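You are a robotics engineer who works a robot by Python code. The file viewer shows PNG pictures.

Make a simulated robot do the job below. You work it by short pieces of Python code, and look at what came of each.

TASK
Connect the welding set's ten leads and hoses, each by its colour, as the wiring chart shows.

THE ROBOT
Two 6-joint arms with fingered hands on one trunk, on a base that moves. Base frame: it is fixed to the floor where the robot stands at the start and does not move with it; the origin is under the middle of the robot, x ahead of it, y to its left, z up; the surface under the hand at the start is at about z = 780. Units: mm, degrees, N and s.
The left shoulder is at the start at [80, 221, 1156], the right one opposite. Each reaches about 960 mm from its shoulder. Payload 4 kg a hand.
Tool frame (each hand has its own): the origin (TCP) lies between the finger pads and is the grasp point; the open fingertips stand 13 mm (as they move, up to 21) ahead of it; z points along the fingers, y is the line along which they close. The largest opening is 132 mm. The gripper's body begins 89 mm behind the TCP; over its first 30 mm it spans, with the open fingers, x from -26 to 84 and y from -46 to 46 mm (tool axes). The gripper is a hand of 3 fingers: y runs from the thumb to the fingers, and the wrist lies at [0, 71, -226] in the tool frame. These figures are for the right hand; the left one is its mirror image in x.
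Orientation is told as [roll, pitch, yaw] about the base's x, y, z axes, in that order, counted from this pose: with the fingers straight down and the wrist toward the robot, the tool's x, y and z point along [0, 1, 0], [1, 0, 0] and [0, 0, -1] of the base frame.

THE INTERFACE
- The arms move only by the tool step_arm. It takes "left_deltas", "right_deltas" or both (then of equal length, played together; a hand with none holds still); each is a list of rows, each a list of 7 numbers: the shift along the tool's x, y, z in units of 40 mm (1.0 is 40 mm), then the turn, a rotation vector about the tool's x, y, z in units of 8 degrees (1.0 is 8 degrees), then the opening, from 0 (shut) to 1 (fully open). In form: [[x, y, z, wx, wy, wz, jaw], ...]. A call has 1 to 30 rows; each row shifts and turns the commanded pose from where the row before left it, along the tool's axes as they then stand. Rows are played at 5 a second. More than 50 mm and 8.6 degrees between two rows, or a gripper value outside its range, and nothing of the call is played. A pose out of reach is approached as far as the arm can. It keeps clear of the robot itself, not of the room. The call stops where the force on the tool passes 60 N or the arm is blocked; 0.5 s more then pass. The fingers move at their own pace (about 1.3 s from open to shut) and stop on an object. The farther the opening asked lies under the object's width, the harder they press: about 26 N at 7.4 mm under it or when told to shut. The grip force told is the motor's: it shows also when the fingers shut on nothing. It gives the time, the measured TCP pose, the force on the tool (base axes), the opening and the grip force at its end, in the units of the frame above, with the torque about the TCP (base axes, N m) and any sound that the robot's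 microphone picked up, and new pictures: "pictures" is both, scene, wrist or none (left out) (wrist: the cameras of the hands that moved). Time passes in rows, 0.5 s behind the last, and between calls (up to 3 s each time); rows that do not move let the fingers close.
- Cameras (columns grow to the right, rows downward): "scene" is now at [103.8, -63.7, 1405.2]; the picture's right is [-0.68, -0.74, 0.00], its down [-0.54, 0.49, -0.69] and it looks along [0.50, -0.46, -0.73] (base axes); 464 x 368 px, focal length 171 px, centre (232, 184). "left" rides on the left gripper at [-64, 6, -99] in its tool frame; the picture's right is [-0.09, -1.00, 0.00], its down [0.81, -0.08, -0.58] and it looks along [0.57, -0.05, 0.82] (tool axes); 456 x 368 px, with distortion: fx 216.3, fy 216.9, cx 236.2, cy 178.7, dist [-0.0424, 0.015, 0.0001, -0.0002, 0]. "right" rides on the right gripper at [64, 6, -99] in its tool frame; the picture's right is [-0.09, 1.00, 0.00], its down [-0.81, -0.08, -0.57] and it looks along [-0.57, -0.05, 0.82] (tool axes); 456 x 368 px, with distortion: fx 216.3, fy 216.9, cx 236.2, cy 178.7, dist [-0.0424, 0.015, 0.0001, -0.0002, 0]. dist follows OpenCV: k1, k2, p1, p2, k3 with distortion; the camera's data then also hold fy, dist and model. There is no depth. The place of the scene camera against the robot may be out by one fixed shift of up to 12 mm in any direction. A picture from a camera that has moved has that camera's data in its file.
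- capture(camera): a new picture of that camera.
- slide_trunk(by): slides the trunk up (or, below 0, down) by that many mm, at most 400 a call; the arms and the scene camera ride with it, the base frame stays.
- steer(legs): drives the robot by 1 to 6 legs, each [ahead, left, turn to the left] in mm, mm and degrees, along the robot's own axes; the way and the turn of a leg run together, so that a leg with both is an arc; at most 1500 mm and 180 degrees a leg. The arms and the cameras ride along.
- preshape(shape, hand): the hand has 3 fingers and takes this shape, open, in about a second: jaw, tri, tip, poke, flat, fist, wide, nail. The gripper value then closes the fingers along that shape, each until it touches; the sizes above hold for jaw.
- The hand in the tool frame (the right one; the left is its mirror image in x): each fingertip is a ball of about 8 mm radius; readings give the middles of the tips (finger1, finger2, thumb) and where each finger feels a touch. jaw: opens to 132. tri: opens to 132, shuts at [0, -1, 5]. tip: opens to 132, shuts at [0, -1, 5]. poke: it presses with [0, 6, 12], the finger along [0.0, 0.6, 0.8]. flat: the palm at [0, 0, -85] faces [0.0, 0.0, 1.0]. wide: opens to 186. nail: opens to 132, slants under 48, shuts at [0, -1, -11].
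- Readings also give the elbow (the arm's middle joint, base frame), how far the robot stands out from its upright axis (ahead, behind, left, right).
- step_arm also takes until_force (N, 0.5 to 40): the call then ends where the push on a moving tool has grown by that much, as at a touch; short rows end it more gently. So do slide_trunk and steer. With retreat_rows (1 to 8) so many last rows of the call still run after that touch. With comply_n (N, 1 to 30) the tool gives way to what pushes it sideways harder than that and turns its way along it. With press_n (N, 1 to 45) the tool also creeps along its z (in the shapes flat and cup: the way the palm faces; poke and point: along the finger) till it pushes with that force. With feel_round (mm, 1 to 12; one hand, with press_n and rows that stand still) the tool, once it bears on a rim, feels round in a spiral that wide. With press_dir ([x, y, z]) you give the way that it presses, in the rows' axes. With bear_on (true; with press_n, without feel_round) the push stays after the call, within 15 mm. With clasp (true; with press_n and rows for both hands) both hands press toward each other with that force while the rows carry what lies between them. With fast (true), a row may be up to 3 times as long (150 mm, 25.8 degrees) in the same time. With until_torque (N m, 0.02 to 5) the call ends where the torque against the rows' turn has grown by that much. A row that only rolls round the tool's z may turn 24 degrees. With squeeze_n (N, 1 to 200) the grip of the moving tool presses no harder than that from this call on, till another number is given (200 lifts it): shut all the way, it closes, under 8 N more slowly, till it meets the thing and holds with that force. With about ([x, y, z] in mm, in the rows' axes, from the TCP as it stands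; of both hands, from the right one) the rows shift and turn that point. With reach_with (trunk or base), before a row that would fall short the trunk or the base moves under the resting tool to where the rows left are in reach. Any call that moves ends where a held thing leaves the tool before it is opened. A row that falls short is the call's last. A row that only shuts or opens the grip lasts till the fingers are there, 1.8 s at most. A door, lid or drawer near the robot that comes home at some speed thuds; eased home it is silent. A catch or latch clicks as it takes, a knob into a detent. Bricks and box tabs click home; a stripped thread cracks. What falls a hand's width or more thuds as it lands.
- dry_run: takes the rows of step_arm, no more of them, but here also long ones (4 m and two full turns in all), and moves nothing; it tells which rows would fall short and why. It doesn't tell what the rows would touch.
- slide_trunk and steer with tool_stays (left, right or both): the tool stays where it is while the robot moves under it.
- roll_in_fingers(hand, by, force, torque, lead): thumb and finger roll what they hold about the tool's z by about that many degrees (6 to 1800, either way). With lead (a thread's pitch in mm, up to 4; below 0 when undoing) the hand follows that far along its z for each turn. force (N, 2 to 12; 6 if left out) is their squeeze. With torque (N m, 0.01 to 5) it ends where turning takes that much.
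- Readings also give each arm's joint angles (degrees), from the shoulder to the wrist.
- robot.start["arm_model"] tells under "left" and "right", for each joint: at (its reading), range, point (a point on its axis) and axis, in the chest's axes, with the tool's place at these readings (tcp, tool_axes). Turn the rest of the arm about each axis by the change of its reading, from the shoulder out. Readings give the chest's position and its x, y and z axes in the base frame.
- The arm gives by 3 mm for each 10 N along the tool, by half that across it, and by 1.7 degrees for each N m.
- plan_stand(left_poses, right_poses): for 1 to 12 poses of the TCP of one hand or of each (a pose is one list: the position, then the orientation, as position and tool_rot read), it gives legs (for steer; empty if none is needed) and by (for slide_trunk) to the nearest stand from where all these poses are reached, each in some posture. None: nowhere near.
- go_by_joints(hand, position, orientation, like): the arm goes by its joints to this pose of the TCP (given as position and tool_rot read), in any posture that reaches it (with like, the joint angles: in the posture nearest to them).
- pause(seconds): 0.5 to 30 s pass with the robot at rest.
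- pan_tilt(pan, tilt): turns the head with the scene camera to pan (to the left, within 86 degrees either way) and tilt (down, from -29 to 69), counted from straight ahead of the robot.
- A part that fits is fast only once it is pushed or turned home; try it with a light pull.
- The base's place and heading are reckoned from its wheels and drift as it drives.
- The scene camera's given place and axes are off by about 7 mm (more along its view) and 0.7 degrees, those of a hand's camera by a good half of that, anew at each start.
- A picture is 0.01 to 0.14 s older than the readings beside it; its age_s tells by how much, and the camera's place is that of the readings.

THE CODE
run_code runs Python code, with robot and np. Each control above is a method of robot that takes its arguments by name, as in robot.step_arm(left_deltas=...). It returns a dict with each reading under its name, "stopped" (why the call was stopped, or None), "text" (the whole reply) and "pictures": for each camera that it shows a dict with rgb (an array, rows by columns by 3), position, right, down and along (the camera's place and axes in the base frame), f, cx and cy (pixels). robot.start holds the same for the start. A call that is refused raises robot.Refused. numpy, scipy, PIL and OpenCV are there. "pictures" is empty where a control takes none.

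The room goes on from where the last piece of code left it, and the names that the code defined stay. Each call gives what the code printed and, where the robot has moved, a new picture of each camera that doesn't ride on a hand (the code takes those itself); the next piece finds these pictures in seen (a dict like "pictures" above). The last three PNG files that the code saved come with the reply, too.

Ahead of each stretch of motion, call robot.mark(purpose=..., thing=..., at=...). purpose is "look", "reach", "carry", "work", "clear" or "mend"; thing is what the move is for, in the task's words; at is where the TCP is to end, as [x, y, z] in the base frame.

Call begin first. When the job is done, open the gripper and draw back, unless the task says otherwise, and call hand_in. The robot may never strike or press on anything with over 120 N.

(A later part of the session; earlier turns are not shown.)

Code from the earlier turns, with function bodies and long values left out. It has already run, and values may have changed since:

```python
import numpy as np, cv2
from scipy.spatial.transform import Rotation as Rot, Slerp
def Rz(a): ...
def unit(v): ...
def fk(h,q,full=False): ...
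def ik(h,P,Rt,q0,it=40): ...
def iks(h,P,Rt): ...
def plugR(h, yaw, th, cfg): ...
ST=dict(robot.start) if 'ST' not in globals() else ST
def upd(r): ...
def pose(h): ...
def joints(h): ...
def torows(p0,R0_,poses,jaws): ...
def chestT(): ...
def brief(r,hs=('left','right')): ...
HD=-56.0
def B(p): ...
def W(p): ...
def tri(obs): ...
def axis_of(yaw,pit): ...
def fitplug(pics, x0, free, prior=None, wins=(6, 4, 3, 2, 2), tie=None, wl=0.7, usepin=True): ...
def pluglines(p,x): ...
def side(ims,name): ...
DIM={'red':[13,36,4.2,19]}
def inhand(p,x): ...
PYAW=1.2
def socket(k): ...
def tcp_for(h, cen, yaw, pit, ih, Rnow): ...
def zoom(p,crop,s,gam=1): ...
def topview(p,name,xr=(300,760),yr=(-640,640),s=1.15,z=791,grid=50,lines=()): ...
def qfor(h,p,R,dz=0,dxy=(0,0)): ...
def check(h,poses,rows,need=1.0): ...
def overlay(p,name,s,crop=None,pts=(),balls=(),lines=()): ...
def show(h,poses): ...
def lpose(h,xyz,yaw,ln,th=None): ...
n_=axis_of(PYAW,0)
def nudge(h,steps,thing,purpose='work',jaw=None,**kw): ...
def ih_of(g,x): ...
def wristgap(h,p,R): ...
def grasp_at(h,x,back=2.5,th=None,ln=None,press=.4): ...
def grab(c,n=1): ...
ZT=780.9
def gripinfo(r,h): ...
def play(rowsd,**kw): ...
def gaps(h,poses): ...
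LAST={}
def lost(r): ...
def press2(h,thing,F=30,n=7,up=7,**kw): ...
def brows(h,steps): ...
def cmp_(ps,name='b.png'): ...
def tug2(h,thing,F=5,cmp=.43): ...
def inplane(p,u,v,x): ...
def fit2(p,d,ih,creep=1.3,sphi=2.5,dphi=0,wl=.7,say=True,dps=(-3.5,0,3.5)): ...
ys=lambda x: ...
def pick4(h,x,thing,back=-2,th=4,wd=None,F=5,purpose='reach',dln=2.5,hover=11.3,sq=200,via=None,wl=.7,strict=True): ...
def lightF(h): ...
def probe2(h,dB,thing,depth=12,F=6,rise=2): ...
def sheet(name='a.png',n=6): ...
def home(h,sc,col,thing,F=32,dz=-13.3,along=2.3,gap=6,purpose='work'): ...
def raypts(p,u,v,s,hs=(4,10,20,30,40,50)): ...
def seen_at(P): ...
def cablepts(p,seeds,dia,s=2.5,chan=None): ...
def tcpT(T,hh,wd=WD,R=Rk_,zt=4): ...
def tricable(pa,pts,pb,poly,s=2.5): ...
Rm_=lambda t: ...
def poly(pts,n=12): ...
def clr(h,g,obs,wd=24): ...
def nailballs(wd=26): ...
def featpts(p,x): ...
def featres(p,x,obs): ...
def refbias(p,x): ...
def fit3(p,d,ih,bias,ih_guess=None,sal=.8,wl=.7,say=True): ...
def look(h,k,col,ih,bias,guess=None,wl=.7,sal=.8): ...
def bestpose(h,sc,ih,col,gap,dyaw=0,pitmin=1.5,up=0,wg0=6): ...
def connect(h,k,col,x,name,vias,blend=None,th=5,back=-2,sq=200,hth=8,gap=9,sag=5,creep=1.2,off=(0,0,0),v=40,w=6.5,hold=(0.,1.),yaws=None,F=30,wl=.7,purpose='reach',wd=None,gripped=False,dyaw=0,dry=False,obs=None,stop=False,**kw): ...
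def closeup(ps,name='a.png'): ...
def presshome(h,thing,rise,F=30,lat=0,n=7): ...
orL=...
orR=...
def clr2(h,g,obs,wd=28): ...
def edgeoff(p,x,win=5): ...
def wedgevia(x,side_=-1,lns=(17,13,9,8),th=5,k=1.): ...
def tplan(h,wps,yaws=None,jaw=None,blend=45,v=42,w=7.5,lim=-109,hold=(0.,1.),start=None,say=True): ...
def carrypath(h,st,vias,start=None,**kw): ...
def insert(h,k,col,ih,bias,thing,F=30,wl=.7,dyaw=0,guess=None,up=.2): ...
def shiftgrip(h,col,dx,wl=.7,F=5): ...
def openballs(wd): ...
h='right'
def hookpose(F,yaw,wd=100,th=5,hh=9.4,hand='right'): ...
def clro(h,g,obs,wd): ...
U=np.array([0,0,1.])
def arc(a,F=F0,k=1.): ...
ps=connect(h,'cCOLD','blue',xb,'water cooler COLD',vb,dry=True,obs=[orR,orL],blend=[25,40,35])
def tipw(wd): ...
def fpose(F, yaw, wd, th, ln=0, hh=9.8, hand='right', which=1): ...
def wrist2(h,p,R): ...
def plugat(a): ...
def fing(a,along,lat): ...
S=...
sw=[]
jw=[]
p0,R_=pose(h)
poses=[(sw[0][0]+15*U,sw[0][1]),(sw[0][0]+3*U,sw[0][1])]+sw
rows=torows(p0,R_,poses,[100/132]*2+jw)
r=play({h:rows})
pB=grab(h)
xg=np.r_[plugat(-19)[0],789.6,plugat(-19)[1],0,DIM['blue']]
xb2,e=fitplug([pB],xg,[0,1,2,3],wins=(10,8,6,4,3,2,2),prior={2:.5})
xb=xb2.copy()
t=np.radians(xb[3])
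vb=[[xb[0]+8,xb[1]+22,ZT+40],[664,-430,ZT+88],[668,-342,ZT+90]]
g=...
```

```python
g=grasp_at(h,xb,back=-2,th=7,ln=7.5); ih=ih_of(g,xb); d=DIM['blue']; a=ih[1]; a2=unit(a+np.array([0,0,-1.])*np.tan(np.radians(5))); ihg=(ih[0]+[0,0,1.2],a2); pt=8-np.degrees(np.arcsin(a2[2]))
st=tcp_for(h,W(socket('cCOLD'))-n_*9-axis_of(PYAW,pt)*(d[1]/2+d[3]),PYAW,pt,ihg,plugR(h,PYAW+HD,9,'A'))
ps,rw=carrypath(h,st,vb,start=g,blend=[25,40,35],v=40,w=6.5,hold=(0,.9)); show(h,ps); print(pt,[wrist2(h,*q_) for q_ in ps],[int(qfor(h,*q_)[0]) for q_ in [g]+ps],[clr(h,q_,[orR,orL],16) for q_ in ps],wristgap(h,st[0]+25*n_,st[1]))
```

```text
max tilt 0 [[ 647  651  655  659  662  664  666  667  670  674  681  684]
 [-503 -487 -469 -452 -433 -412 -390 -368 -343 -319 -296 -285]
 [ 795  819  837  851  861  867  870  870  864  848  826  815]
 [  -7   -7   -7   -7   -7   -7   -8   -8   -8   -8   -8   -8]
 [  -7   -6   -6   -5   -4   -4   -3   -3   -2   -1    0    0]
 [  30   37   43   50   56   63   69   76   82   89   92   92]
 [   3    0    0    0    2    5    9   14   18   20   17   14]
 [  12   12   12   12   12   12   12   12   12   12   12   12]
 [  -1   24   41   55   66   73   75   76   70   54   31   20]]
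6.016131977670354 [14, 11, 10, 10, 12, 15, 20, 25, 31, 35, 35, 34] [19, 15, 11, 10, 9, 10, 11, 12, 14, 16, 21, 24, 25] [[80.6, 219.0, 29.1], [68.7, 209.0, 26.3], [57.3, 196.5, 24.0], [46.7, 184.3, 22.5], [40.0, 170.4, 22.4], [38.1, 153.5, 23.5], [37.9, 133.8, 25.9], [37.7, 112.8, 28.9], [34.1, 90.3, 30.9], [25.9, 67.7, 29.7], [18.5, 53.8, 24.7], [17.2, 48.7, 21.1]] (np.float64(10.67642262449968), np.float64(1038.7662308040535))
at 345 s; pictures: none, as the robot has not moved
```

```python
try: res=connect(h,'cCOLD','blue',xb,'water cooler COLD',vb,th=7,blend=[25,40,35],hold=(0,.9)); print(res)
finally: sheet()
```

```text
right margin 18.0 end q [ 23.  49.  31. -28. -97. -47.]
t 346.3 stopped: None {}
  right [115.4, -741.5, 782.8] [-6.8, -7.9, -28.7] F [0.6, -0.5, -0.5] M [0.03, 0.0, -0.01] w 27.7 g 0.2 q [ 23.4  47.   34.8 -28.2 -98.3 -47.5]
  >> right joints allow a turn about the tool's z of: [20.0, -120.0]
  >> stops so far: 1
t 348.8 stopped: None {}
  right [115.4, -740.7, 778.4] [-6.9, -8.0, -28.9] F [0.2, 0.8, 4.2] M [0.04, 0.03, 0.02] w 14.6 g 26.1 q [ 23.5  47.7  32.8 -28.1 -97.1 -46.8]
  >> left_mean force: [-0.06, 0.05, -0.2]
  >> right_mean force: [-0.17, 0.03, 2.95]
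  >> right_touch: [[10.4, 9.1, -10.8], [-11.2, 9.8, -10.1], [-0.3, -8.7, -13.7]]
  >> right joints allow a turn about the tool's z of: [10.0, -120.0]
  >> stops so far: 1
  t 348.8 width 14.6 tips [[12.4, 13.5, -11.3], [-12.1, 13.6, -12.2], [-0.6, -14.4, -15.5]] touch [[10.4, 9.1, -10.8], [-11.2, 9.8, -10.1], [-0.3, -8.7, -13.7]] F [-0.6  0.6  4.2] M [-0.  5.  2.]
  bench [ 643.9 -509.8  778.4] aim [ 645.2 -512.1  782. ]
  gripped [ 641.7 -510.6  789.5  -64.7    0. ] err 0.30 [  0.1  -0.6 -11.4] [-99.3  -3.2  11.5]
  max tilt 0 t 352.7 stopped: None {}
  right [323.4, -646.4, 810.4] [-8.1, 0.2, 38.3] F [0.5, -1.5, -0.5] M [0.03, 0.01, 0.0] w 13.7 g 26.4 q [ -0.1  29.4  69.4 -39.5 -88.  -93.5]
  >> right_touch: [[9.6, 9.0, -10.7], [-10.9, 7.9, -8.0], [-0.4, -9.1, -11.9]]
  >> right joints allow a turn about the tool's z of: [60.0, -70.0]
  >> stops so far: 1
  t 352.7 width 13.7 tips [[12.4, 13.5, -11.3], [-11.8, 12.7, -12.4], [0.5, -14.2, -14.4]] touch [[9.6, 9.0, -10.7], [-10.9, 7.9, -8.0], [-0.4, -9.1, -11.9]] F [ 1.5 -0.4 -0.5] M [1. 3. 0.]
  held [ 681.  -286.4  819.4    3.6   11.4] err 0.40 tip [ 713.7 -284.3  826. ] in hand [ 0.4 -1.7 -8.5] dpitch 10.1 res [-0.1  0.   0.4  0.4  1.3]
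  socket [ 723.  -285.1  828.3] ring err 0.07 n 84 to go [ 9.3 -0.7  2.3]
  shift [ 6.2 -0.   3.1] pitch 10.0 tilt 6.5 wrist gap 7 rows 3
t 353.8 stopped: None {}
  right [326.4, -651.1, 815.0] [-6.7, 0.1, 36.6] F [0.7, -0.7, -0.2] M [-0.02, -0.04, 0.04] w 13.7 g 25.7 q [ -0.2  31.8  66.3 -39.8 -89.5 -92.5]
  >> right_touch: [[10.1, 8.3, -10.5], [-10.6, 8.1, -8.0], [0.1, -9.4, -12.1]]
  >> right joints allow a turn about the tool's z of: [80.0, -70.0]
  >> stops so far: 1
  t 353.8 width 13.7 tips [[12.4, 13.5, -11.3], [-11.8, 12.7, -12.4], [0.5, -14.2, -14.4]] touch [[10.1, 8.3, -10.5], [-10.6, 8.1, -8.0], [0.1, -9.4, -12.1]] F [ 1.   0.2 -0.2] M [ 2. -4.  4.]
  held [ 686.7 -286.7  824.1    1.7    8.4] err 0.40 tip [ 719.8 -285.7  829. ] in hand [ 0.3 -1.6 -8.6] dpitch 8.5 res [-0.1  0.   0.3  0.4  1.1]
  socket [ 722.9 -285.3  829.7] ring err 0.08 n 78 to go [3.2 0.5 0.7]
t 355.2 stopped: stopped in row 4 (right hand): the force on the tool changed by as much as was asked; the commanded pose now lies on the row's line, as far along as the tool got {}
  right [328.2, -652.2, 815.7] [-6.6, 0.2, 36.7] F [-2.0, 2.0, 0.8] M [-0.02, 0.02, -0.01] w 13.7 g 26.2 q [ -0.3  32.3  65.5 -39.8 -89.4 -92.5]
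  >> right_touch: [[9.9, 7.9, -11.7], [-10.5, 7.5, -7.2], [0.4, -8.7, -11.1]]
  >> right joints allow a turn about the tool's z of: [270.0, -70.0]
  >> stops so far: 1
  >> stopped in row 4 (right hand): the force on the tool changed by as much as was asked; the commanded pose now lies on the row's line, as far along as the tool got
  went [1.5 1.2 0.2] F [-2.8 -0.5  0.8] M [-2.8 -0.5 -1. ]
  t 355.2 width 13.7 tips [[11.6, 12.8, -11.8], [-11.8, 12.7, -12.4], [0.2, -15.5, -12.8]] touch [[9.9, 7.9, -11.7], [-10.5, 7.5, -7.2], [0.4, -8.7, -11.1]] F [-2.8 -0.5  0.8] M [-3. -1. -1.]
  held [ 689.3 -285.5  825.3    1.4   -0.9] err 0.24 tip [ 722.7 -284.7  824.8] in hand [ 0.1 -2.  -9.3] dpitch -0.6 res [ 0.  -0.   0.   0.1 -0.1]
  socket [ 723.3 -284.   829.7] ring err 0.06 n 76 to go [0.6 0.7 4.9]
t 356.6 stopped: stopped in row 4 (right hand): the force on the tool changed by as much as was asked; the commanded pose now lies on the row's line, as far along as the tool got {}
  right [328.0, -653.3, 819.8] [-6.2, 0.2, 36.7] F [-1.5, 0.6, 0.4] M [-0.02, -0.07, -0.01] w 13.0 g 26.2 q [ -0.3  32.6  65.8 -39.9 -90.2 -92.9]
  >> right_touch: [[10.0, 7.6, -12.0], [-8.5, 7.0, -5.9], [-0.2, -10.2, -9.5]]
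  >> right joints allow a turn about the tool's z of: [70.0, -70.0]
  >> stops so far: 1
  >> stopped in row 4 (right hand): the force on the tool changed by as much as was asked; the commanded pose now lies on the row's line, as far along as the tool got
  went [-0.  -1.2  3.8] F [-1.3 -0.9  0.4] M [ 4.7 -5.6 -1. ]
  t 356.6 width 13.0 tips [[11.6, 12.8, -11.8], [-11.8, 12.7, -12.4], [0.1, -13.9, -12.0]] touch [[10.0, 7.6, -12.0], [-8.5, 7.0, -5.9], [-0.2, -10.2, -9.5]] F [-1.3 -0.9  0.4] M [ 5. -6. -1.]
  held [ 689.4 -286.   829.4    1.2   -2.4] err 0.24 tip [ 722.8 -285.3  828.1] in hand [ 0.2 -2.3 -8.7] dpitch -1.9 res [ 0.  -0.   0.1  0.3 -0.2]
  socket [ 723.2 -284.6  830.1] ring err 0.09 n 67 to go [0.4 0.6 2.1]
missed
at 357 s; pictures: scene, a.png
```

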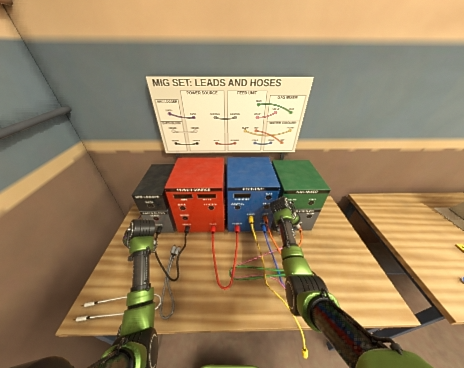

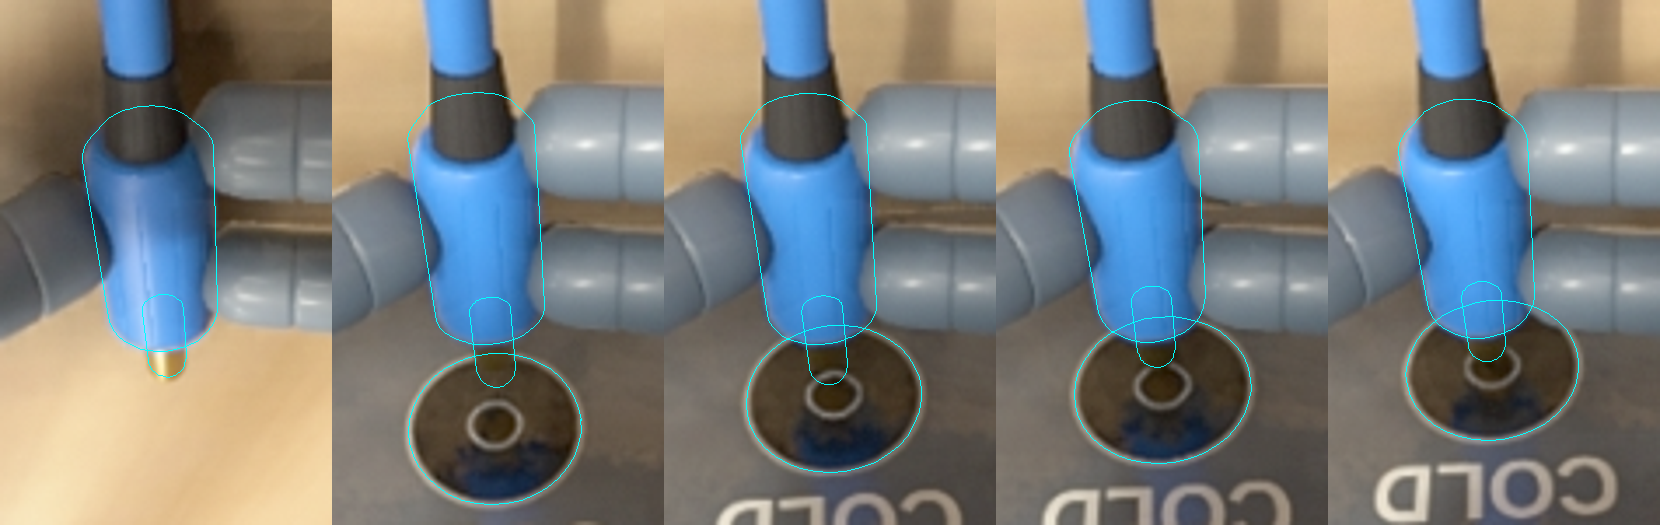

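```python
def feed(h,k,col,thing,wl=.7,up=.6,n=2):
    nb=Rz(-HD)@n_; ih=LAST['ih']; bias=LAST['bias']; ih1=LAST['ih1']
    for attempt in range(n+1):
        p,x,ih1,sc,dB,ok=look(h,k,col,ih,bias,ih1,wl)
        if not ok or np.abs(dB[1:]).max()>8: return 'doubt'
        L=dB@nb
        if L<-2.3 and np.abs(dB[1:]).max()<2.2: return 'in'
        if attempt==n: return 'missed'
        lat=dB-L*nb+[0,0,up]; first=[lat+nb*(L-1.8)]; rest=9.3
        r=nudge(h,first+[nb*rest*.3,nb*rest*.35,nb*rest*.35],thing,purpose='carry',until_force=7); gripinfo(r,h)
        if lost(r): return 'lost'
LAST['pics']=[]
res=feed(h,'cCOLD','blue','blue plug into water cooler COLD'); print(res)
if res=='in':
    r=presshome(h,'blue plug into water cooler COLD',0,30,0)
sheet(); closeup([p_ for p_,_ in LAST['pics']],'b.png')
```

```text
held [ 689.5 -285.5  829.9    1.2   -2.4] err 0.24 tip [ 722.9 -284.8  828.5] in hand [ 0.2 -2.3 -8.7] dpitch -1.9 res [ 0.  -0.   0.1  0.3 -0.2]
  socket [ 723.2 -284.1  830.6] ring err 0.09 n 67 to go [0.4 0.6 2.1]
t 358.0 stopped: None {}
  right [334.1, -658.7, 823.2] [-6.6, 0.2, 36.8] F [-1.1, 3.8, 0.0] M [-0.08, 0.02, 0.02] w 13.5 g 26.5 q [ -0.3  34.   63.9 -39.9 -89.4 -92.4]
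  >> right_touch: [[10.1, 8.2, -12.5], [-8.7, 8.3, -5.6], [-0.2, -9.9, -9.2]]
  >> right joints allow a turn about the tool's z of: [270.0, -70.0]
  >> stops so far: 1
  went [7.7 0.5 2. ] F [-3.8  1.2  0. ] M [-6.1 -5.5  2. ]
  t 358.0 width 13.5 tips [[11.6, 12.8, -11.8], [-11.8, 12.7, -12.4], [0.2, -14.7, -12.6]] touch [[10.1, 8.2, -12.5], [-8.7, 8.3, -5.6], [-0.2, -9.9, -9.2]] F [-3.8  1.2  0. ] M [-6. -6.  2.]
  held [ 697.9 -284.7  832.6    1.8   -1.9] err 0.31 tip [ 731.3 -283.7  831.5] in hand [ 0.1 -2.1 -9.1] dpitch -1.8 res [ 0.  -0.   0.1  0.2 -0.2]
  socket [ 722.9 -284.1  829.6] ring err 0.10 n 53 to go [-8.4 -0.4 -1.9]
in
t 359.8 stopped: None {'heard': 'snap'}
  right [339.9, -666.7, 824.5] [-6.4, 0.1, 36.6] F [-0.3, 4.2, -1.2] M [-0.08, -0.03, 0.05] w 13.2 g 25.7 q [ -0.4  38.1  56.  -39.9 -87.3 -90.3]
  >> left_mean force: [-0.06, 0.19, -0.05]
  >> right_mean force: [-4.87, 9.35, -0.23]
  >> right_touch: [[11.3, 8.3, -8.9], [-12.3, 7.8, -6.0], [-0.8, -8.1, -11.1]]
  >> right joints allow a turn about the tool's z of: [50.0, -70.0]
  >> the right wrist leant on something, up to 56 N
  >> heard: snap
  >> hardest press of base, trunk or arm so far: 55 N
  >> stops so far: 1
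  t 359.8 width 13.2 tips [[11.6, 12.8, -11.8], [-11.8, 12.7, -12.4], [-0.2, -13.0, -13.7]] touch [[11.3, 8.3, -8.9], [-12.3, 7.8, -6.0], [-0.8, -8.1, -11.1]] F [-3.6  2.1 -1.2] M [-2. -8.  5.]
  went [9.1 0.3 0.9] snap
at 360 s; hardest press of base, trunk or arm so far: 55 N; pictures: scene, a.png, b.png
```

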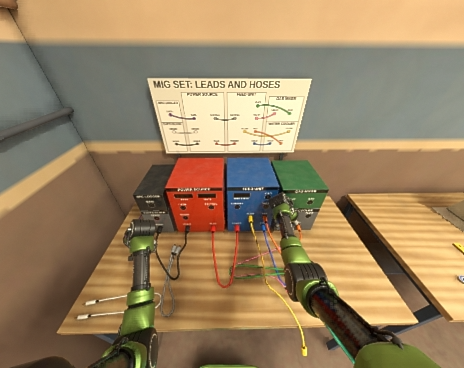

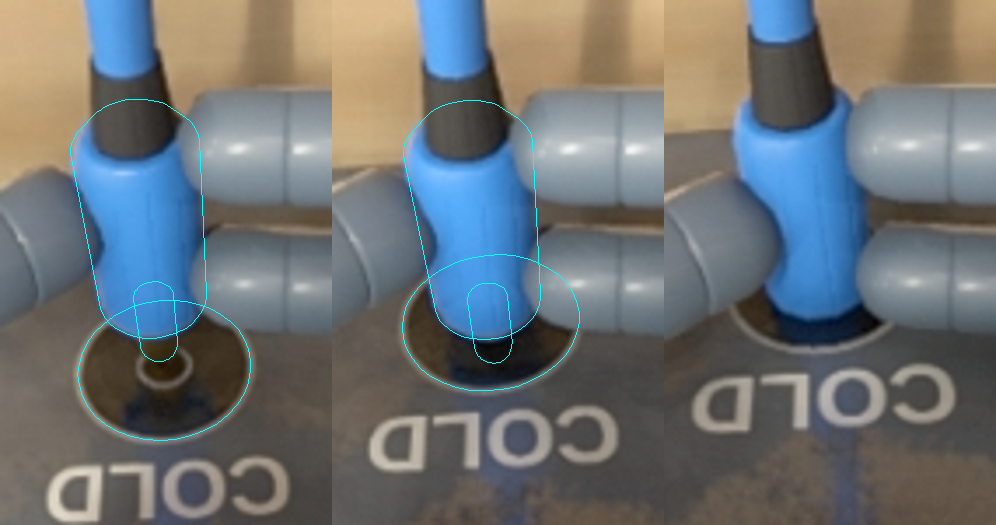

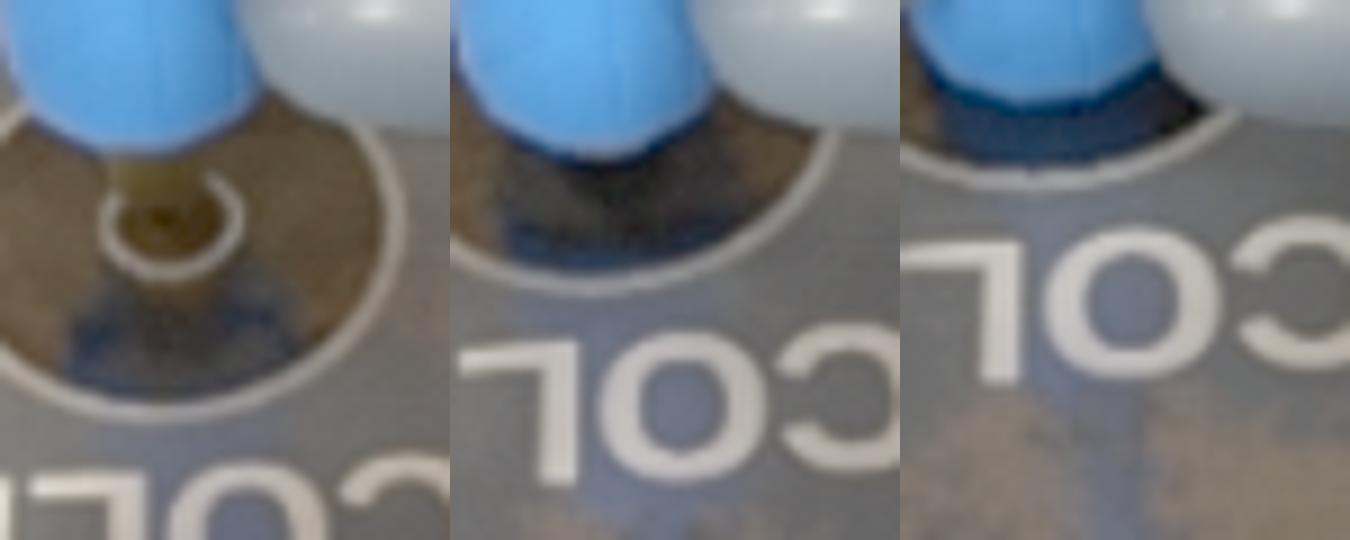

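```python
print(wristgap(h,*pose(h)),wrist2(h,*pose(h)),joints(h),ST['chest position'],B(pose(h)[0]))
r,Fp=tug2(h,'blue plug in water cooler COLD',F=7,cmp=.5); gripinfo(r,h); print(wristgap(h,*pose(h)),ST['chest position'])
pB=grab(h); zoom(pB,(0,0,456,368),2.5,.8).save('a.png')
p=grab('scene'); zoom(p,(120,130,360,368),5).save('b.png')
```

```text
(np.float64(5.989667621022136), np.float64(1048.9035873915147)) 6 [ -0.4  38.1  56.  -39.9 -87.3 -90.3] [174.3, 85.3, 1330.4] [ 708.7 -282.8  824.7]
t 360.8 stopped: stopped in row 4 (right hand): the arm was blocked (hand on something outside); the commanded pose is now the measured one {}
  right [338.6, -666.8, 824.3] [-6.1, 0.1, 36.4] F [6.5, -4.1, -1.4] M [0.02, 0.04, 0.04] w 12.1 g 25.8 q [ -0.4  38.7  54.6 -39.9 -87.1 -89.9]
  >> right_touch: [[10.8, 8.1, -6.8], [-13.6, 8.1, -4.8], [-0.3, -8.5, -11.6]]
  >> right joints allow a turn about the tool's z of: [50.0, -70.0]
  >> the right wrist leant on something, up to 74 N
  >> hardest press of base, trunk or arm so far: 73 N
  >> stops so far: 2
  >> stopped in row 4 (right hand): the arm was blocked (hand on something outside); the commanded pose is now the measured one
  pull: commanded 5.3, went [-1.2 -0.7 -0.4] F [ 7.   3.1 -1.4] width 12.1
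  t 360.8 width 12.1 tips [[12.3, 13.4, -10.5], [-12.7, 12.1, -11.0], [-0.2, -13.0, -13.7]] touch [[10.8, 8.1, -6.8], [-13.6, 8.1, -4.8], [-0.3, -8.5, -11.6]] F [ 7.   3.1 -1.4] M [-2.  4.  4.]
(np.float64(6.1798072671663675), np.float64(1048.550232254382)) [174.4, 88.7, 1330.3]
at 361 s; hardest press of base, trunk or arm so far: 73 N; pictures: scene, a.png, b.png
```

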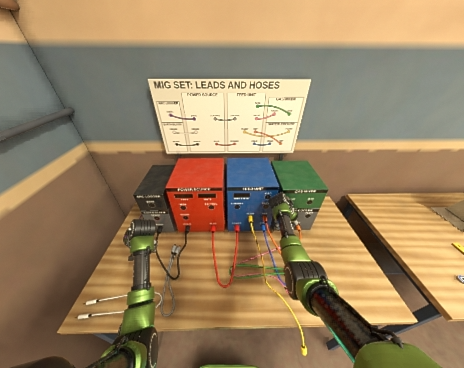

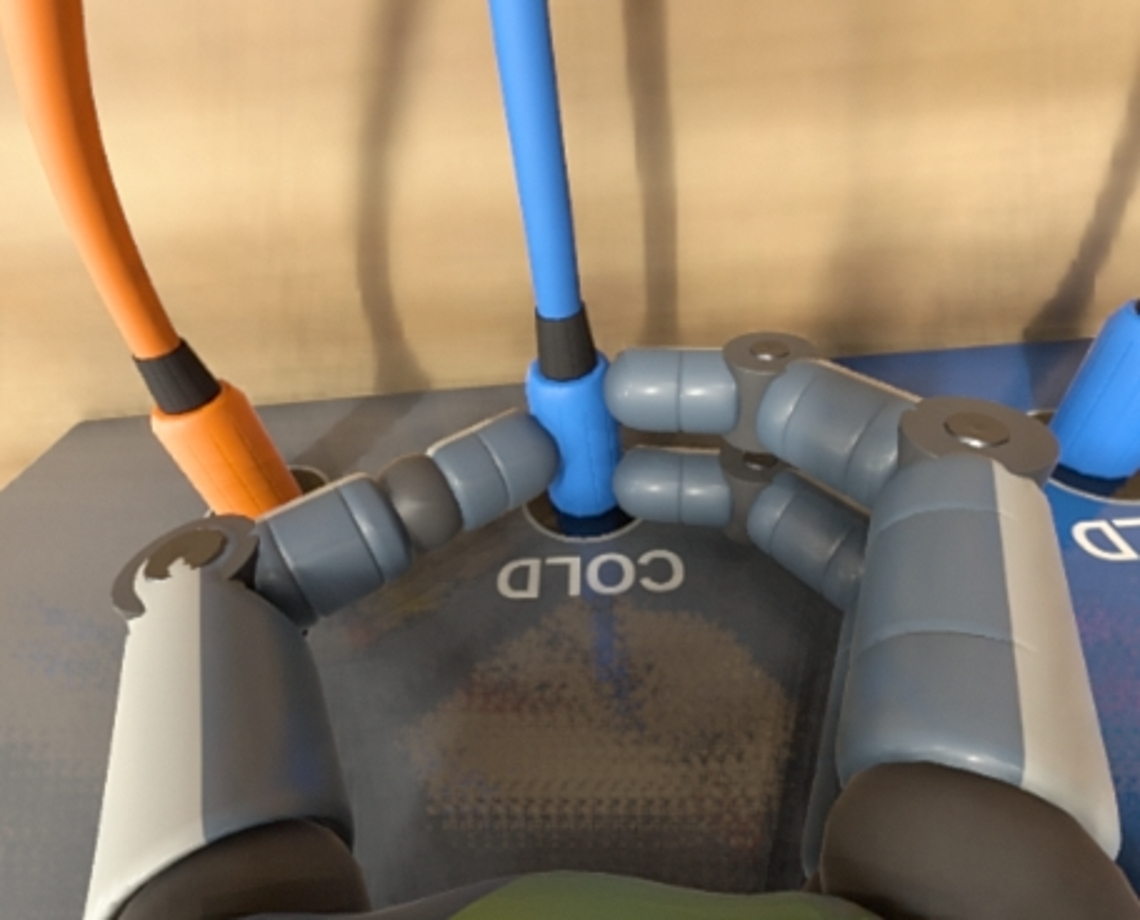

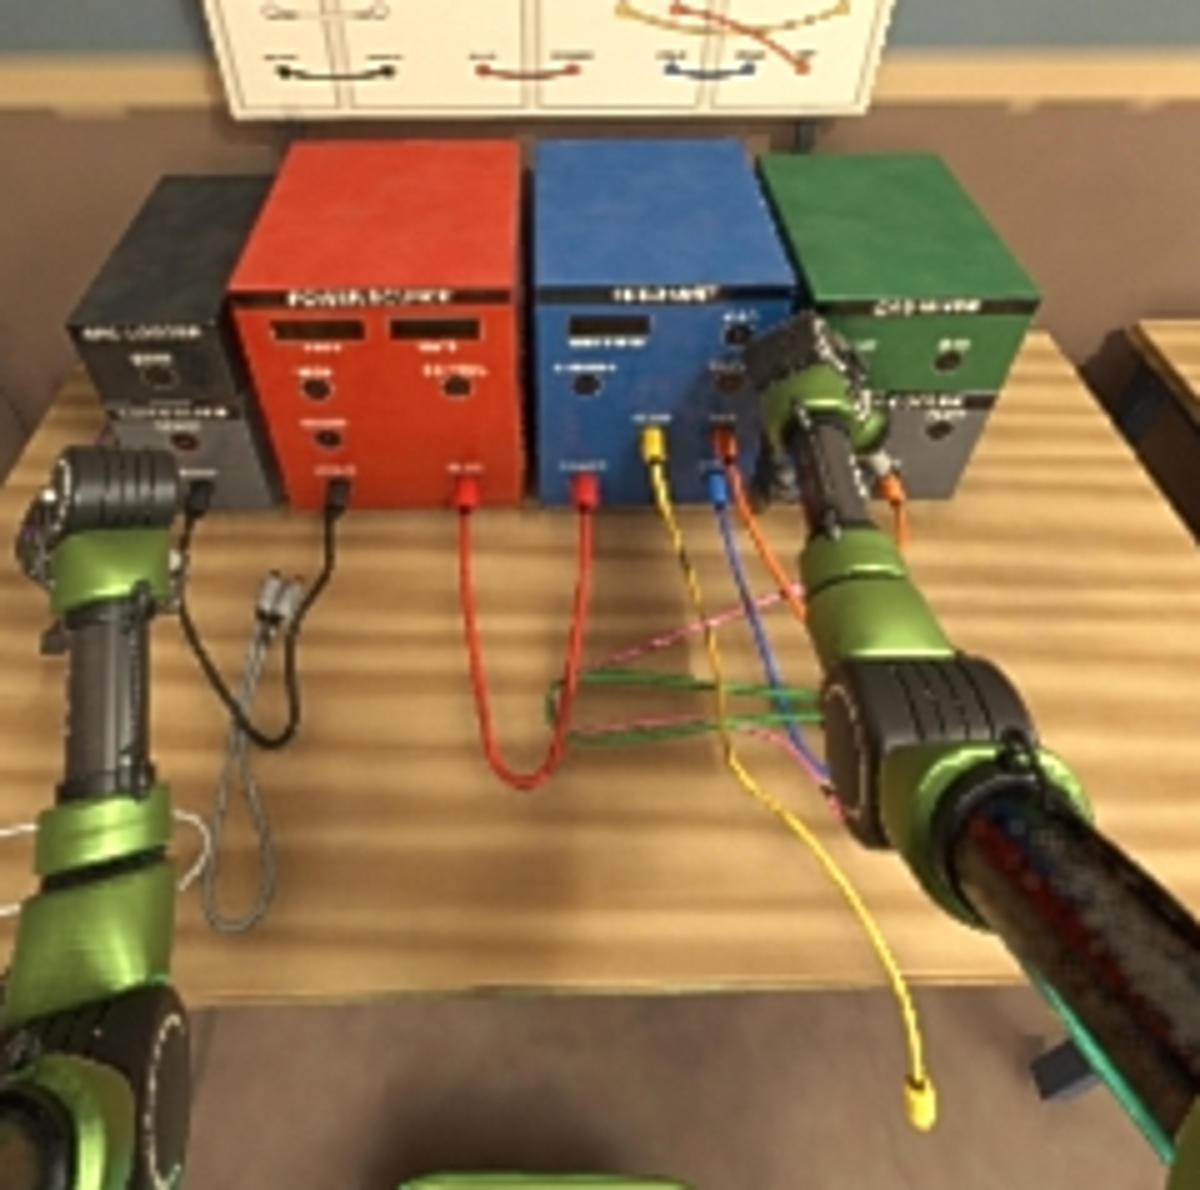

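```python
print(ST['robot x, y, heading'],ST['chest position'],ST['chest axes'])
p0,R_=pose(h); ax=np.cross(U,n_)   # bench left; a positive turn about it swings the top forward
Rb=lambda a:Rot.from_rotvec(-ax*np.radians(a)).as_matrix()@R_
print(B(p0+R_@[0,71,-226]),B(p0+Rb(8)@[0,71,-226]))
poses=[(p0-1.5*n_,Rb(4)),(p0-4*n_,Rb(8)),(p0-8*n_+4*U,Rb(10))]
rows=torows(p0,R_,poses,[30/132]*3)
robot.mark(purpose='mend',thing='wrist off the feed unit, let go of the blue plug',at=poses[-1][0].round().tolist())
r=play({h:rows}); gripinfo(r,h); print(r['robot x, y, heading'],r['chest position'],wristgap(h,*pose(h)),B(pose(h)[0])); print(r['text'][-400:])
pB=grab(h); zoom(pB,(0,0,456,368),2.5,.8).save('a.png')
```

```text
[179.2, 79.6, -56.3] [174.4, 88.7, 1330.3] [[0.5611, -0.8277, 0.0082], [0.8277, 0.5611, -0.0003], [-0.0044, 0.0069, 1.0]]
[ 681.  -213.3 1049.1] [ 650.  -214.4 1043.6]
t 362.2 stopped: None {}
  right [338.2, -664.1, 824.9] [-15.9, 0.3, 36.8] F [0.3, 1.0, 0.7] M [0.0, 0.04, 0.01] w 29.9 g 0.0 q [ -0.3  28.7  71.4 -39.9 -84.  -87.9]
  >> right joints allow a turn about the tool's z of: [270.0, -70.0]
  >> the right wrist leant on something, up to 70 N
  >> hardest press of base, trunk or arm so far: 73 N
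  >> stops so far: 2
  t 362.2 width 29.9 tips [[11.8, 23.8, -11.0], [-11.5, 23.6, -9.7], [0.0, -24.2, -12.5]] touch None F [-0.7  0.8  0.7] M [-3.  2.  1.]
[179.2, 79.6, -56.2] [180.8, 75.5, 1329.9] (np.float64(43.461403978153896), np.float64(1041.547900438584)) [ 705.  -282.3  824.9]
]
the right wrist leant on something, up to 70 N
trunk travel left (down, up): [-582.0, 258.0]
robot x, y, heading: [179.2, 79.6, -56.2]
stands out: [722.0, 290.0, 464.0, 366.0]
chest position: [180.8, 75.5, 1329.9]
chest axes: [[0.5615, -0.8275, -0.0027], [0.8275, 0.5615, -0.0002], [0.0017, -0.0021, 1.0]]
head pan, tilt: [0.1, 38.0]
hardest press of base, trunk or arm so far: 73 N
stops so far: 2
at 362 s; hardest press of base, trunk or arm so far: 73 N; pictures: scene, a.png
```

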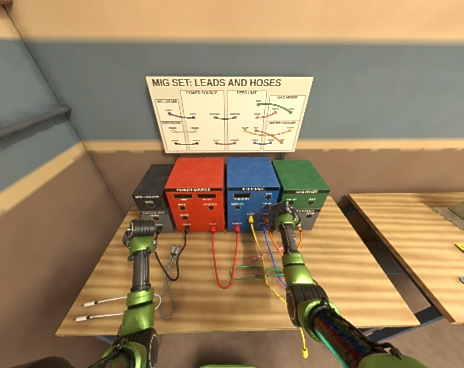

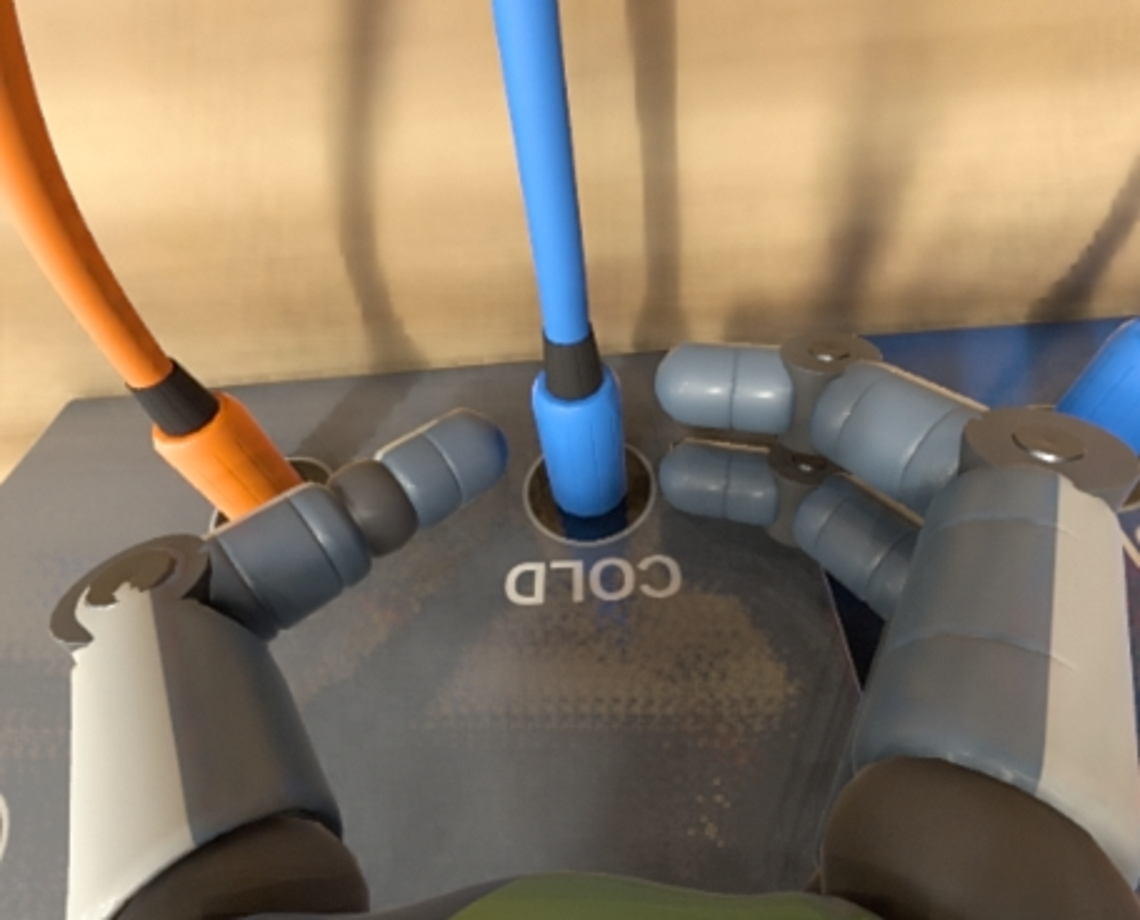

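```python
_wg=wristgap
def wristgap(h,p,R):
    g_,z_=_wg(h,p,R); return g_-7,z_
bestpose.__defaults__=(0,1.5,0,11)
p=grab('scene',4); im=zoom(p,(270,300,330,368),14); im.save('a.png')
print(B(np.array(p['position'])))
pold=dict(p); pold['position']=np.array(p['position'])+[0,0,79.3]
X,miss=tri([(p,304.7,353.8),(pold,299.9,356.9)]); print(B(X),miss)
print(robot.start['arm_model']['right'])
def Raxis(yaw,pit,rho,th=5,hand='right'):
    # hand turned by rho about the plug's axis from the over-the-top grip
    R=plugR(hand,yaw+HD,th+pit,'A'); return Rot.from_rotvec(axis_of(yaw,pit)*np.radians(rho)).as_matrix()@R
for P_,pit in (((195,-275,735),-45),((215,-268,715),-65)):
  for dz in (0,80,-100):
    print(P_,pit,dz,[(rho,int(qfor(h,W(P_),Raxis(178,pit,rho),dz=dz)[0])) for rho in range(-150,181,30)])
print(Rz(-HD)@Raxis(178,-45,0)[:,2],Rz(-HD)@Raxis(178,-45,60)[:,2])
```

```text
[ 127.1    1.2 1597.3]
[ 238.1 -304.   617.1] [np.float64(0.5), np.float64(0.5)]
{'at': [5.35, 89.05, 0.0, 123.0, 3.6, 108.16, -2.98], 'range': [[-107.0, 107.0], [-66.0, 124.0], [0.0, 0.0], [2.0, 147.0], [-164.0, 164.0], [-115.0, 115.0], [-172.0, 172.0]], 'point': [[75.8, -220.6, 104.0], [76.2, -220.7, 0.4], [188.2, -231.1, -1.1], [450.0, -255.7, 33.4], [423.8, -253.2, 146.2], [300.3, -241.7, 342.9], [255.6, -241.7, 289.1]], 'axis': [[0.0033, -0.0001, -1.0], [-0.0932, -0.9956, -0.0002], [0.0, 0.0, 0.0], [-0.0932, -0.9956, -0.0002], [-0.5312, 0.0496, 0.8458], [-0.0401, -0.9986, 0.0333], [-0.6385, 0.0, -0.7696]], 'slides': [False, False, False, False, False, False, False], 'tcp': [230.8, -241.7, 116.9], 'tool_axes': [[0.0001, 1.0, -0.0002], [1.0, -0.0001, 0.0056], [0.0056, -0.0002, -1.0]]}
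(195, -275, 735) -45 0 [(-150, -99), (-120, -99), (-90, -42), (-60, -44), (-30, -32), (0, -12), (30, 4), (60, 5), (90, -3), (120, 0), (150, -99), (180, -99)]
(195, -275, 735) -45 80 [(-150, -99), (-120, -99), (-90, -99), (-60, -27), (-30, -20), (0, -1), (30, 13), (60, 13), (90, 7), (120, -99), (150, -99), (180, -99)]
(195, -275, 735) -45 -100 [(-150, -40), (-120, -53), (-90, -61), (-60, -56), (-30, -45), (0, -25), (30, -4), (60, -3), (90, -1), (120, -10), (150, -17), (180, -27)]
(215, -268, 715) -65 0 [(-150, -99), (-120, -99), (-90, -30), (-60, -35), (-30, -27), (0, -16), (30, 9), (60, 12), (90, 10), (120, 2), (150, -99), (180, -99)]
(215, -268, 715) -65 80 [(-150, -99), (-120, -99), (-90, -99), (-60, -11), (-30, -14), (0, -12), (30, 19), (60, 12), (90, 19), (120, -99), (150, -99), (180, -99)]
(215, -268, 715) -65 -100 [(-150, -37), (-120, -49), (-90, -57), (-60, -51), (-30, -40), (0, -29), (30, -1), (60, 6), (90, -1), (120, -6), (150, -15), (180, -26)]
[ 0.6 -0.  -0.8] [ 0.3 -0.9 -0.4]
at 362 s; hardest press of base, trunk or arm so far: 73 N; pictures: a.png
```

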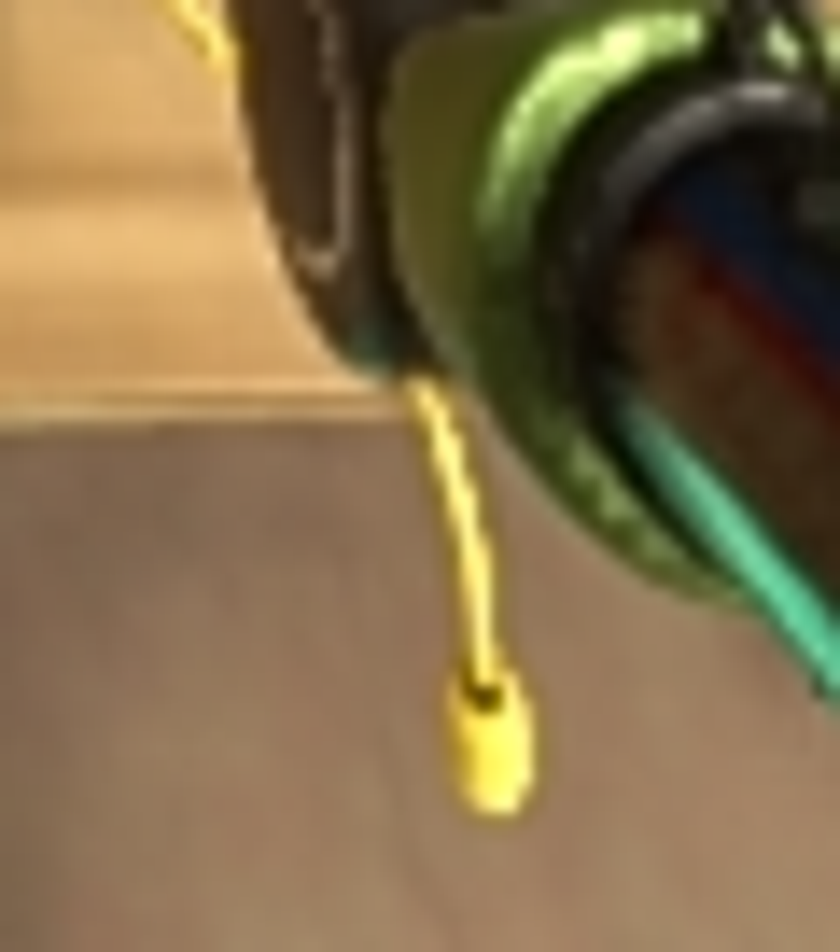

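```python
P_=(228,-266,735)
for dz in (40,80,120,160,200):
    print(dz,[(rho,int(qfor(h,W(P_),Raxis(178,-58,rho),dz=dz)[0])) for rho in range(-30,101,15)],'socket',[int(qfor(h,*lpose(h,[x_,-402,892],2,0,9),dz=dz)[0]) for x_ in (680,718)])
for rho in (0,15,30,45,60):
    R=Raxis(178,-58,rho); m,q=qfor(h,W(P_),R,dz=120)[:2]; print(rho,m,q,'axes',(Rz(-HD)@R).T.round(2).tolist())
    if q is not None:
        c,C=chestT(); _,_,pts,axs=fk(h,q,True); print('   ',[B(C@p_+c+[0,0,120]).round().tolist() for p_ in pts[2:]])
for th in (8,10,12): print(th,wristgap(h,*lpose(h,[713,-402,892],2,0,th)))
```

```text
40 [(-30, -23), (-15, -15), (0, -7), (15, 9), (30, 12), (45, 4), (60, 15), (75, 10), (90, 9)] socket [29, 33]
80 [(-30, -17), (-15, -10), (0, -2), (15, 13), (30, 16), (45, 4), (60, 19), (75, 15), (90, 15)] socket [34, 38]
120 [(-30, -9), (-15, -4), (0, 0), (15, 18), (30, 21), (45, 4), (60, 24), (75, 21), (90, 23)] socket [40, 32]
160 [(-30, -1), (-15, 3), (0, 0), (15, 24), (30, 27), (45, 4), (60, 24), (75, 30), (90, -99)] socket [38, 15]
200 [(-30, -99), (-15, 11), (0, 0), (15, 17), (30, 30), (45, 4), (60, 24), (75, -99), (90, -99)] socket [24, -99]
0 -0.9 [ 108.  -28.   82.   26. -112.  -40.] axes [[0.6, -0.02, 0.8], [-0.03, -1.0, 0.0], [0.8, -0.03, -0.6]]
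    [[124.0, -84.0, 1101.0], [104.0, -147.0, 1006.0], [47.0, -326.0, 870.0], [91.0, -282.0, 838.0]]
15 18.8 [ -49.  -47.   86. -132.  -25. -104.] axes [[0.6, -0.04, 0.8], [-0.25, -0.96, 0.14], [0.76, -0.28, -0.58]]
    [[-82.0, -408.0, 1167.0], [-56.0, -378.0, 1058.0], [40.0, -267.0, 877.0], [93.0, -240.0, 840.0]]
30 21.7 [ 18. -44.  86. 113. -24. -32.] axes [[0.59, -0.06, 0.8], [-0.45, -0.85, 0.26], [0.67, -0.52, -0.53]]
    [[-141.0, -148.0, 1154.0], [-98.0, -162.0, 1047.0], [50.0, -210.0, 874.0], [107.0, -200.0, 834.0]]
45 4.1 [-103.  -32.   82.  -50.  -81. -136.] axes [[0.58, -0.08, 0.81], [-0.62, -0.69, 0.37], [0.53, -0.72, -0.45]]
    [[119.0, -382.0, 1112.0], [105.0, -324.0, 1013.0], [65.0, -150.0, 863.0], [121.0, -158.0, 822.0]]
60 24.8 [ -82.  -24.   74.  -53.  -81. -147.] axes [[0.56, -0.1, 0.82], [-0.75, -0.47, 0.46], [0.35, -0.88, -0.34]]
    [[65.0, -336.0, 1092.0], [73.0, -277.0, 993.0], [97.0, -101.0, 843.0], [150.0, -127.0, 804.0]]
8 (np.float64(-6.901099505833976), np.float64(1115.444377149046))
10 (np.float64(0.4689701641728874), np.float64(1114.2146285826263))
12 (np.float64(7.841118760616055), np.float64(1112.7142748188899))
at 362 s; hardest press of base, trunk or arm so far: 73 N; pictures: none, as the robot has not moved
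```

```python
def allq(h,P,R,sh):
    c,C=chestT(); sv=Rz(HD)@np.array(sh,float); out=iks(h,C.T@(P-sv-c),C.T@R); return out
print(allq(h,W(P_),Raxis(178,-58,0),(-200,0,80)))
def walk(h,poses,sh,q):
    c,C=chestT(); sv=Rz(HD)@np.array(sh,float); Q=[]
    for P,R in poses:
        q,ok=ik(h,C.T@(P-sv-c),C.T@R,q); Q.append(np.r_[q,ok])
    return np.array(Q)
def swing(P0,rho,pit,vias,n=24,hold=(0,1),yaw0=-182,P1=(500,-480,900),yaw1=-30):
    pts=np.array([P0]+vias+[P1],float); s=np.r_[0,np.cumsum(np.linalg.norm(np.diff(pts,axis=0),axis=1))]; u=np.linspace(0,1,n)
    P=np.array([np.interp(u*s[-1],s,pts[:,j]) for j in range(3)]).T
    return [(W(p_),Raxis(yaw0+(yaw1-yaw0)*t,pit*(1-t)**1.5,rho*(1-t))) for p_,t in zip(P,u)]
for sh in ((-160,0,80),(-220,0,80),(-220,0,140),(-280,0,80)):
  for rho in (-30,0,30):
    ps=swing(P_,rho,-58,[[245,-300,830],[300,-420,880]],P1=(400,-500,890),yaw1=-40)[::-1]
    c,C=chestT(); q0=[s_ for s_ in allq(h,*ps[0],sh)]
    q0=ik(h,C.T@(ps[0][0]-Rz(HD)@np.array(sh,float)-c),C.T@ps[0][1],joints(h))[0]
    Q=walk(h,ps,sh,q0); print(sh,rho,'ok',Q[:,6].all(),'grasp q',Q[-1,:6].round(),'min',Q[:,:6].min(0).round(),'max',Q[:,:6].max(0).round(),'step',np.abs(np.diff(Q[:,:6],axis=0)).max().round())
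```

```text
[array([ 34.1, -20.8,  86.5,  68.3, -69.3,   8.4]), array([  34.1,  -20.8,   86.5, -111.7,   69.3, -171.6])]
(-160, 0, 80) -30 ok True grasp q [  51.   -6.   68.   60. -111.   -4.] min [  21.   -6.   68.  -42. -148.  -80.] max [  51.   28.   80.   60. -104.   16.] step 10.0
(-160, 0, 80) 0 ok True grasp q [ 42. -25.  89.  66. -75.   4.] min [  22.  -25.   71.  -41. -142.  -80.] max [ 43.  28. 100.  66. -75.  20.] step 9.0
(-160, 0, 80) 30 ok True grasp q [ -5. -31.  93.  31.  -8.  66.] min [  -5.  -32.   71.  -41. -135.  -80.] max [ 34.  28. 113.  50.  -8.  66.] step 29.0
(-220, 0, 80) -30 ok True grasp q [  43.    0.   61.   65. -104.   -1.] min [  19.    0.   52.  -40. -142.  -73.] max [  43.   39.   69.   65. -100.   18.] step 9.0
(-220, 0, 80) 0 ok True grasp q [ 31. -19.  85.  69. -67.  10.] min [  20.  -19.   53.  -40. -138.  -73.] max [ 35.  39.  93.  69. -67.  24.] step 10.0
(-220, 0, 80) 30 ok True grasp q [ -3. -23.  88.  27. -12.  69.] min [  -3.  -24.   53.  -40. -132.  -73.] max [ 29.  39. 107.  44. -12.  69.] step 22.0
(-220, 0, 140) -30 ok True grasp q [ 43.  12.  32.  62. -97. -17.] min [  19.   11.   32.  -39. -129.  -65.] max [ 43.  42.  52.  62. -90.   7.] step 7.0
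(-220, 0, 140) 0 ok True grasp q [ 31. -13.  68.  74. -64.  -1.] min [  20.  -13.   36.  -39. -128.  -65.] max [ 35.  42.  81.  74. -64.  16.] step 9.0
(-220, 0, 140) 30 ok True grasp q [ -3. -17.  72.  85.  -6.  11.] min [  -3.  -19.   36.  -39. -122.  -65.] max [29. 42. 96. 85. -6. 29.] step 26.0
(-280, 0, 80) -30 ok False grasp q [ 36.  45. -26.  68. -83. -38.] min [  18.   45.  -30.  -39. -127.  -56.] max [ 36.  70.  32.  68. -78.  -8.] step 41.0
(-280, 0, 80) 0 ok False grasp q [ 25. -11.  79.  70. -62.  14.] min [  18.  -11.   -7.  -39. -132.  -58.] max [ 29.  70.  84.  70. -62.  26.] step 31.0
(-280, 0, 80) 30 ok False grasp q [ -2.  52. -58. 173. -61. -81.] min [ -2.  52. -75. -39. -87. -82.] max [ 25.  83.   7. 173. -37. -18.] step 18.0
at 362 s; hardest press of base, trunk or arm so far: 73 N; pictures: none, as the robot has not moved
```

```python
p0=pose(h)[0]
robot.mark(purpose='clear',thing='blue plug',at=(p0+80*U).round().tolist())
r=robot.slide_trunk(by=80); upd(r); brief(r)
pS1=grab('scene',3)
robot.mark(purpose='reach',thing='yellow plug hanging over the bench edge',at=W(P_).round().tolist())
r=robot.steer(legs=[[-150,0,0]]); upd(r); brief(r); print(r['robot x, y, heading'],r['chest position'],B(pose(h)[0]),B(pose('left')[0]))
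pS2=grab('scene',3); zoom(pS2,(120,130,360,368),5).save('a.png'); topview(pS2,'b.png',xr=(150,760),yr=(-560,120),s=1.6)
```

```text
t 363.8 stopped: None {}
  left [823.3, -161.7, 935.8] [13.6, -0.2, -145.9] F [-0.3, 0.1, -0.1] M [-0.02, -0.01, 0.02] w 33.2 g 0.1 q [  14.1   11.4  103.   -35.3  -90.3 -107. ]
  right [338.3, -664.2, 903.2] [-15.8, 0.3, 36.5] F [-0.7, 0.0, 0.5] M [0.01, -0.01, 0.02] w 29.9 g 0.0 q [ -0.3  28.8  71.3 -39.9 -84.1 -87.9]
  >> hardest press of base, trunk or arm so far: 73 N
  >> stops so far: 2
t 366.0 stopped: None {}
  left [740.7, -37.8, 935.6] [13.7, -0.1, -145.8] F [-0.2, 0.3, -0.3] M [0.04, -0.01, -0.02] w 33.2 g 0.0 q [  14.1   11.4  103.   -35.3  -90.3 -107. ]
  right [256.3, -542.3, 904.7] [-15.8, 0.4, 36.8] F [0.3, -0.3, 0.6] M [-0.03, -0.01, 0.01] w 29.9 g 0.1 q [ -0.3  28.8  71.4 -39.9 -84.  -87.9]
  >> hardest press of base, trunk or arm so far: 73 N
  >> stops so far: 2
[94.8, 201.0, -55.7] [98.7, 198.6, 1410.4] [ 558.2 -282.1  904.7] [410.8 401.6 935.6]
at 366 s; hardest press of base, trunk or arm so far: 73 N; pictures: scene, a.png, b.png
```

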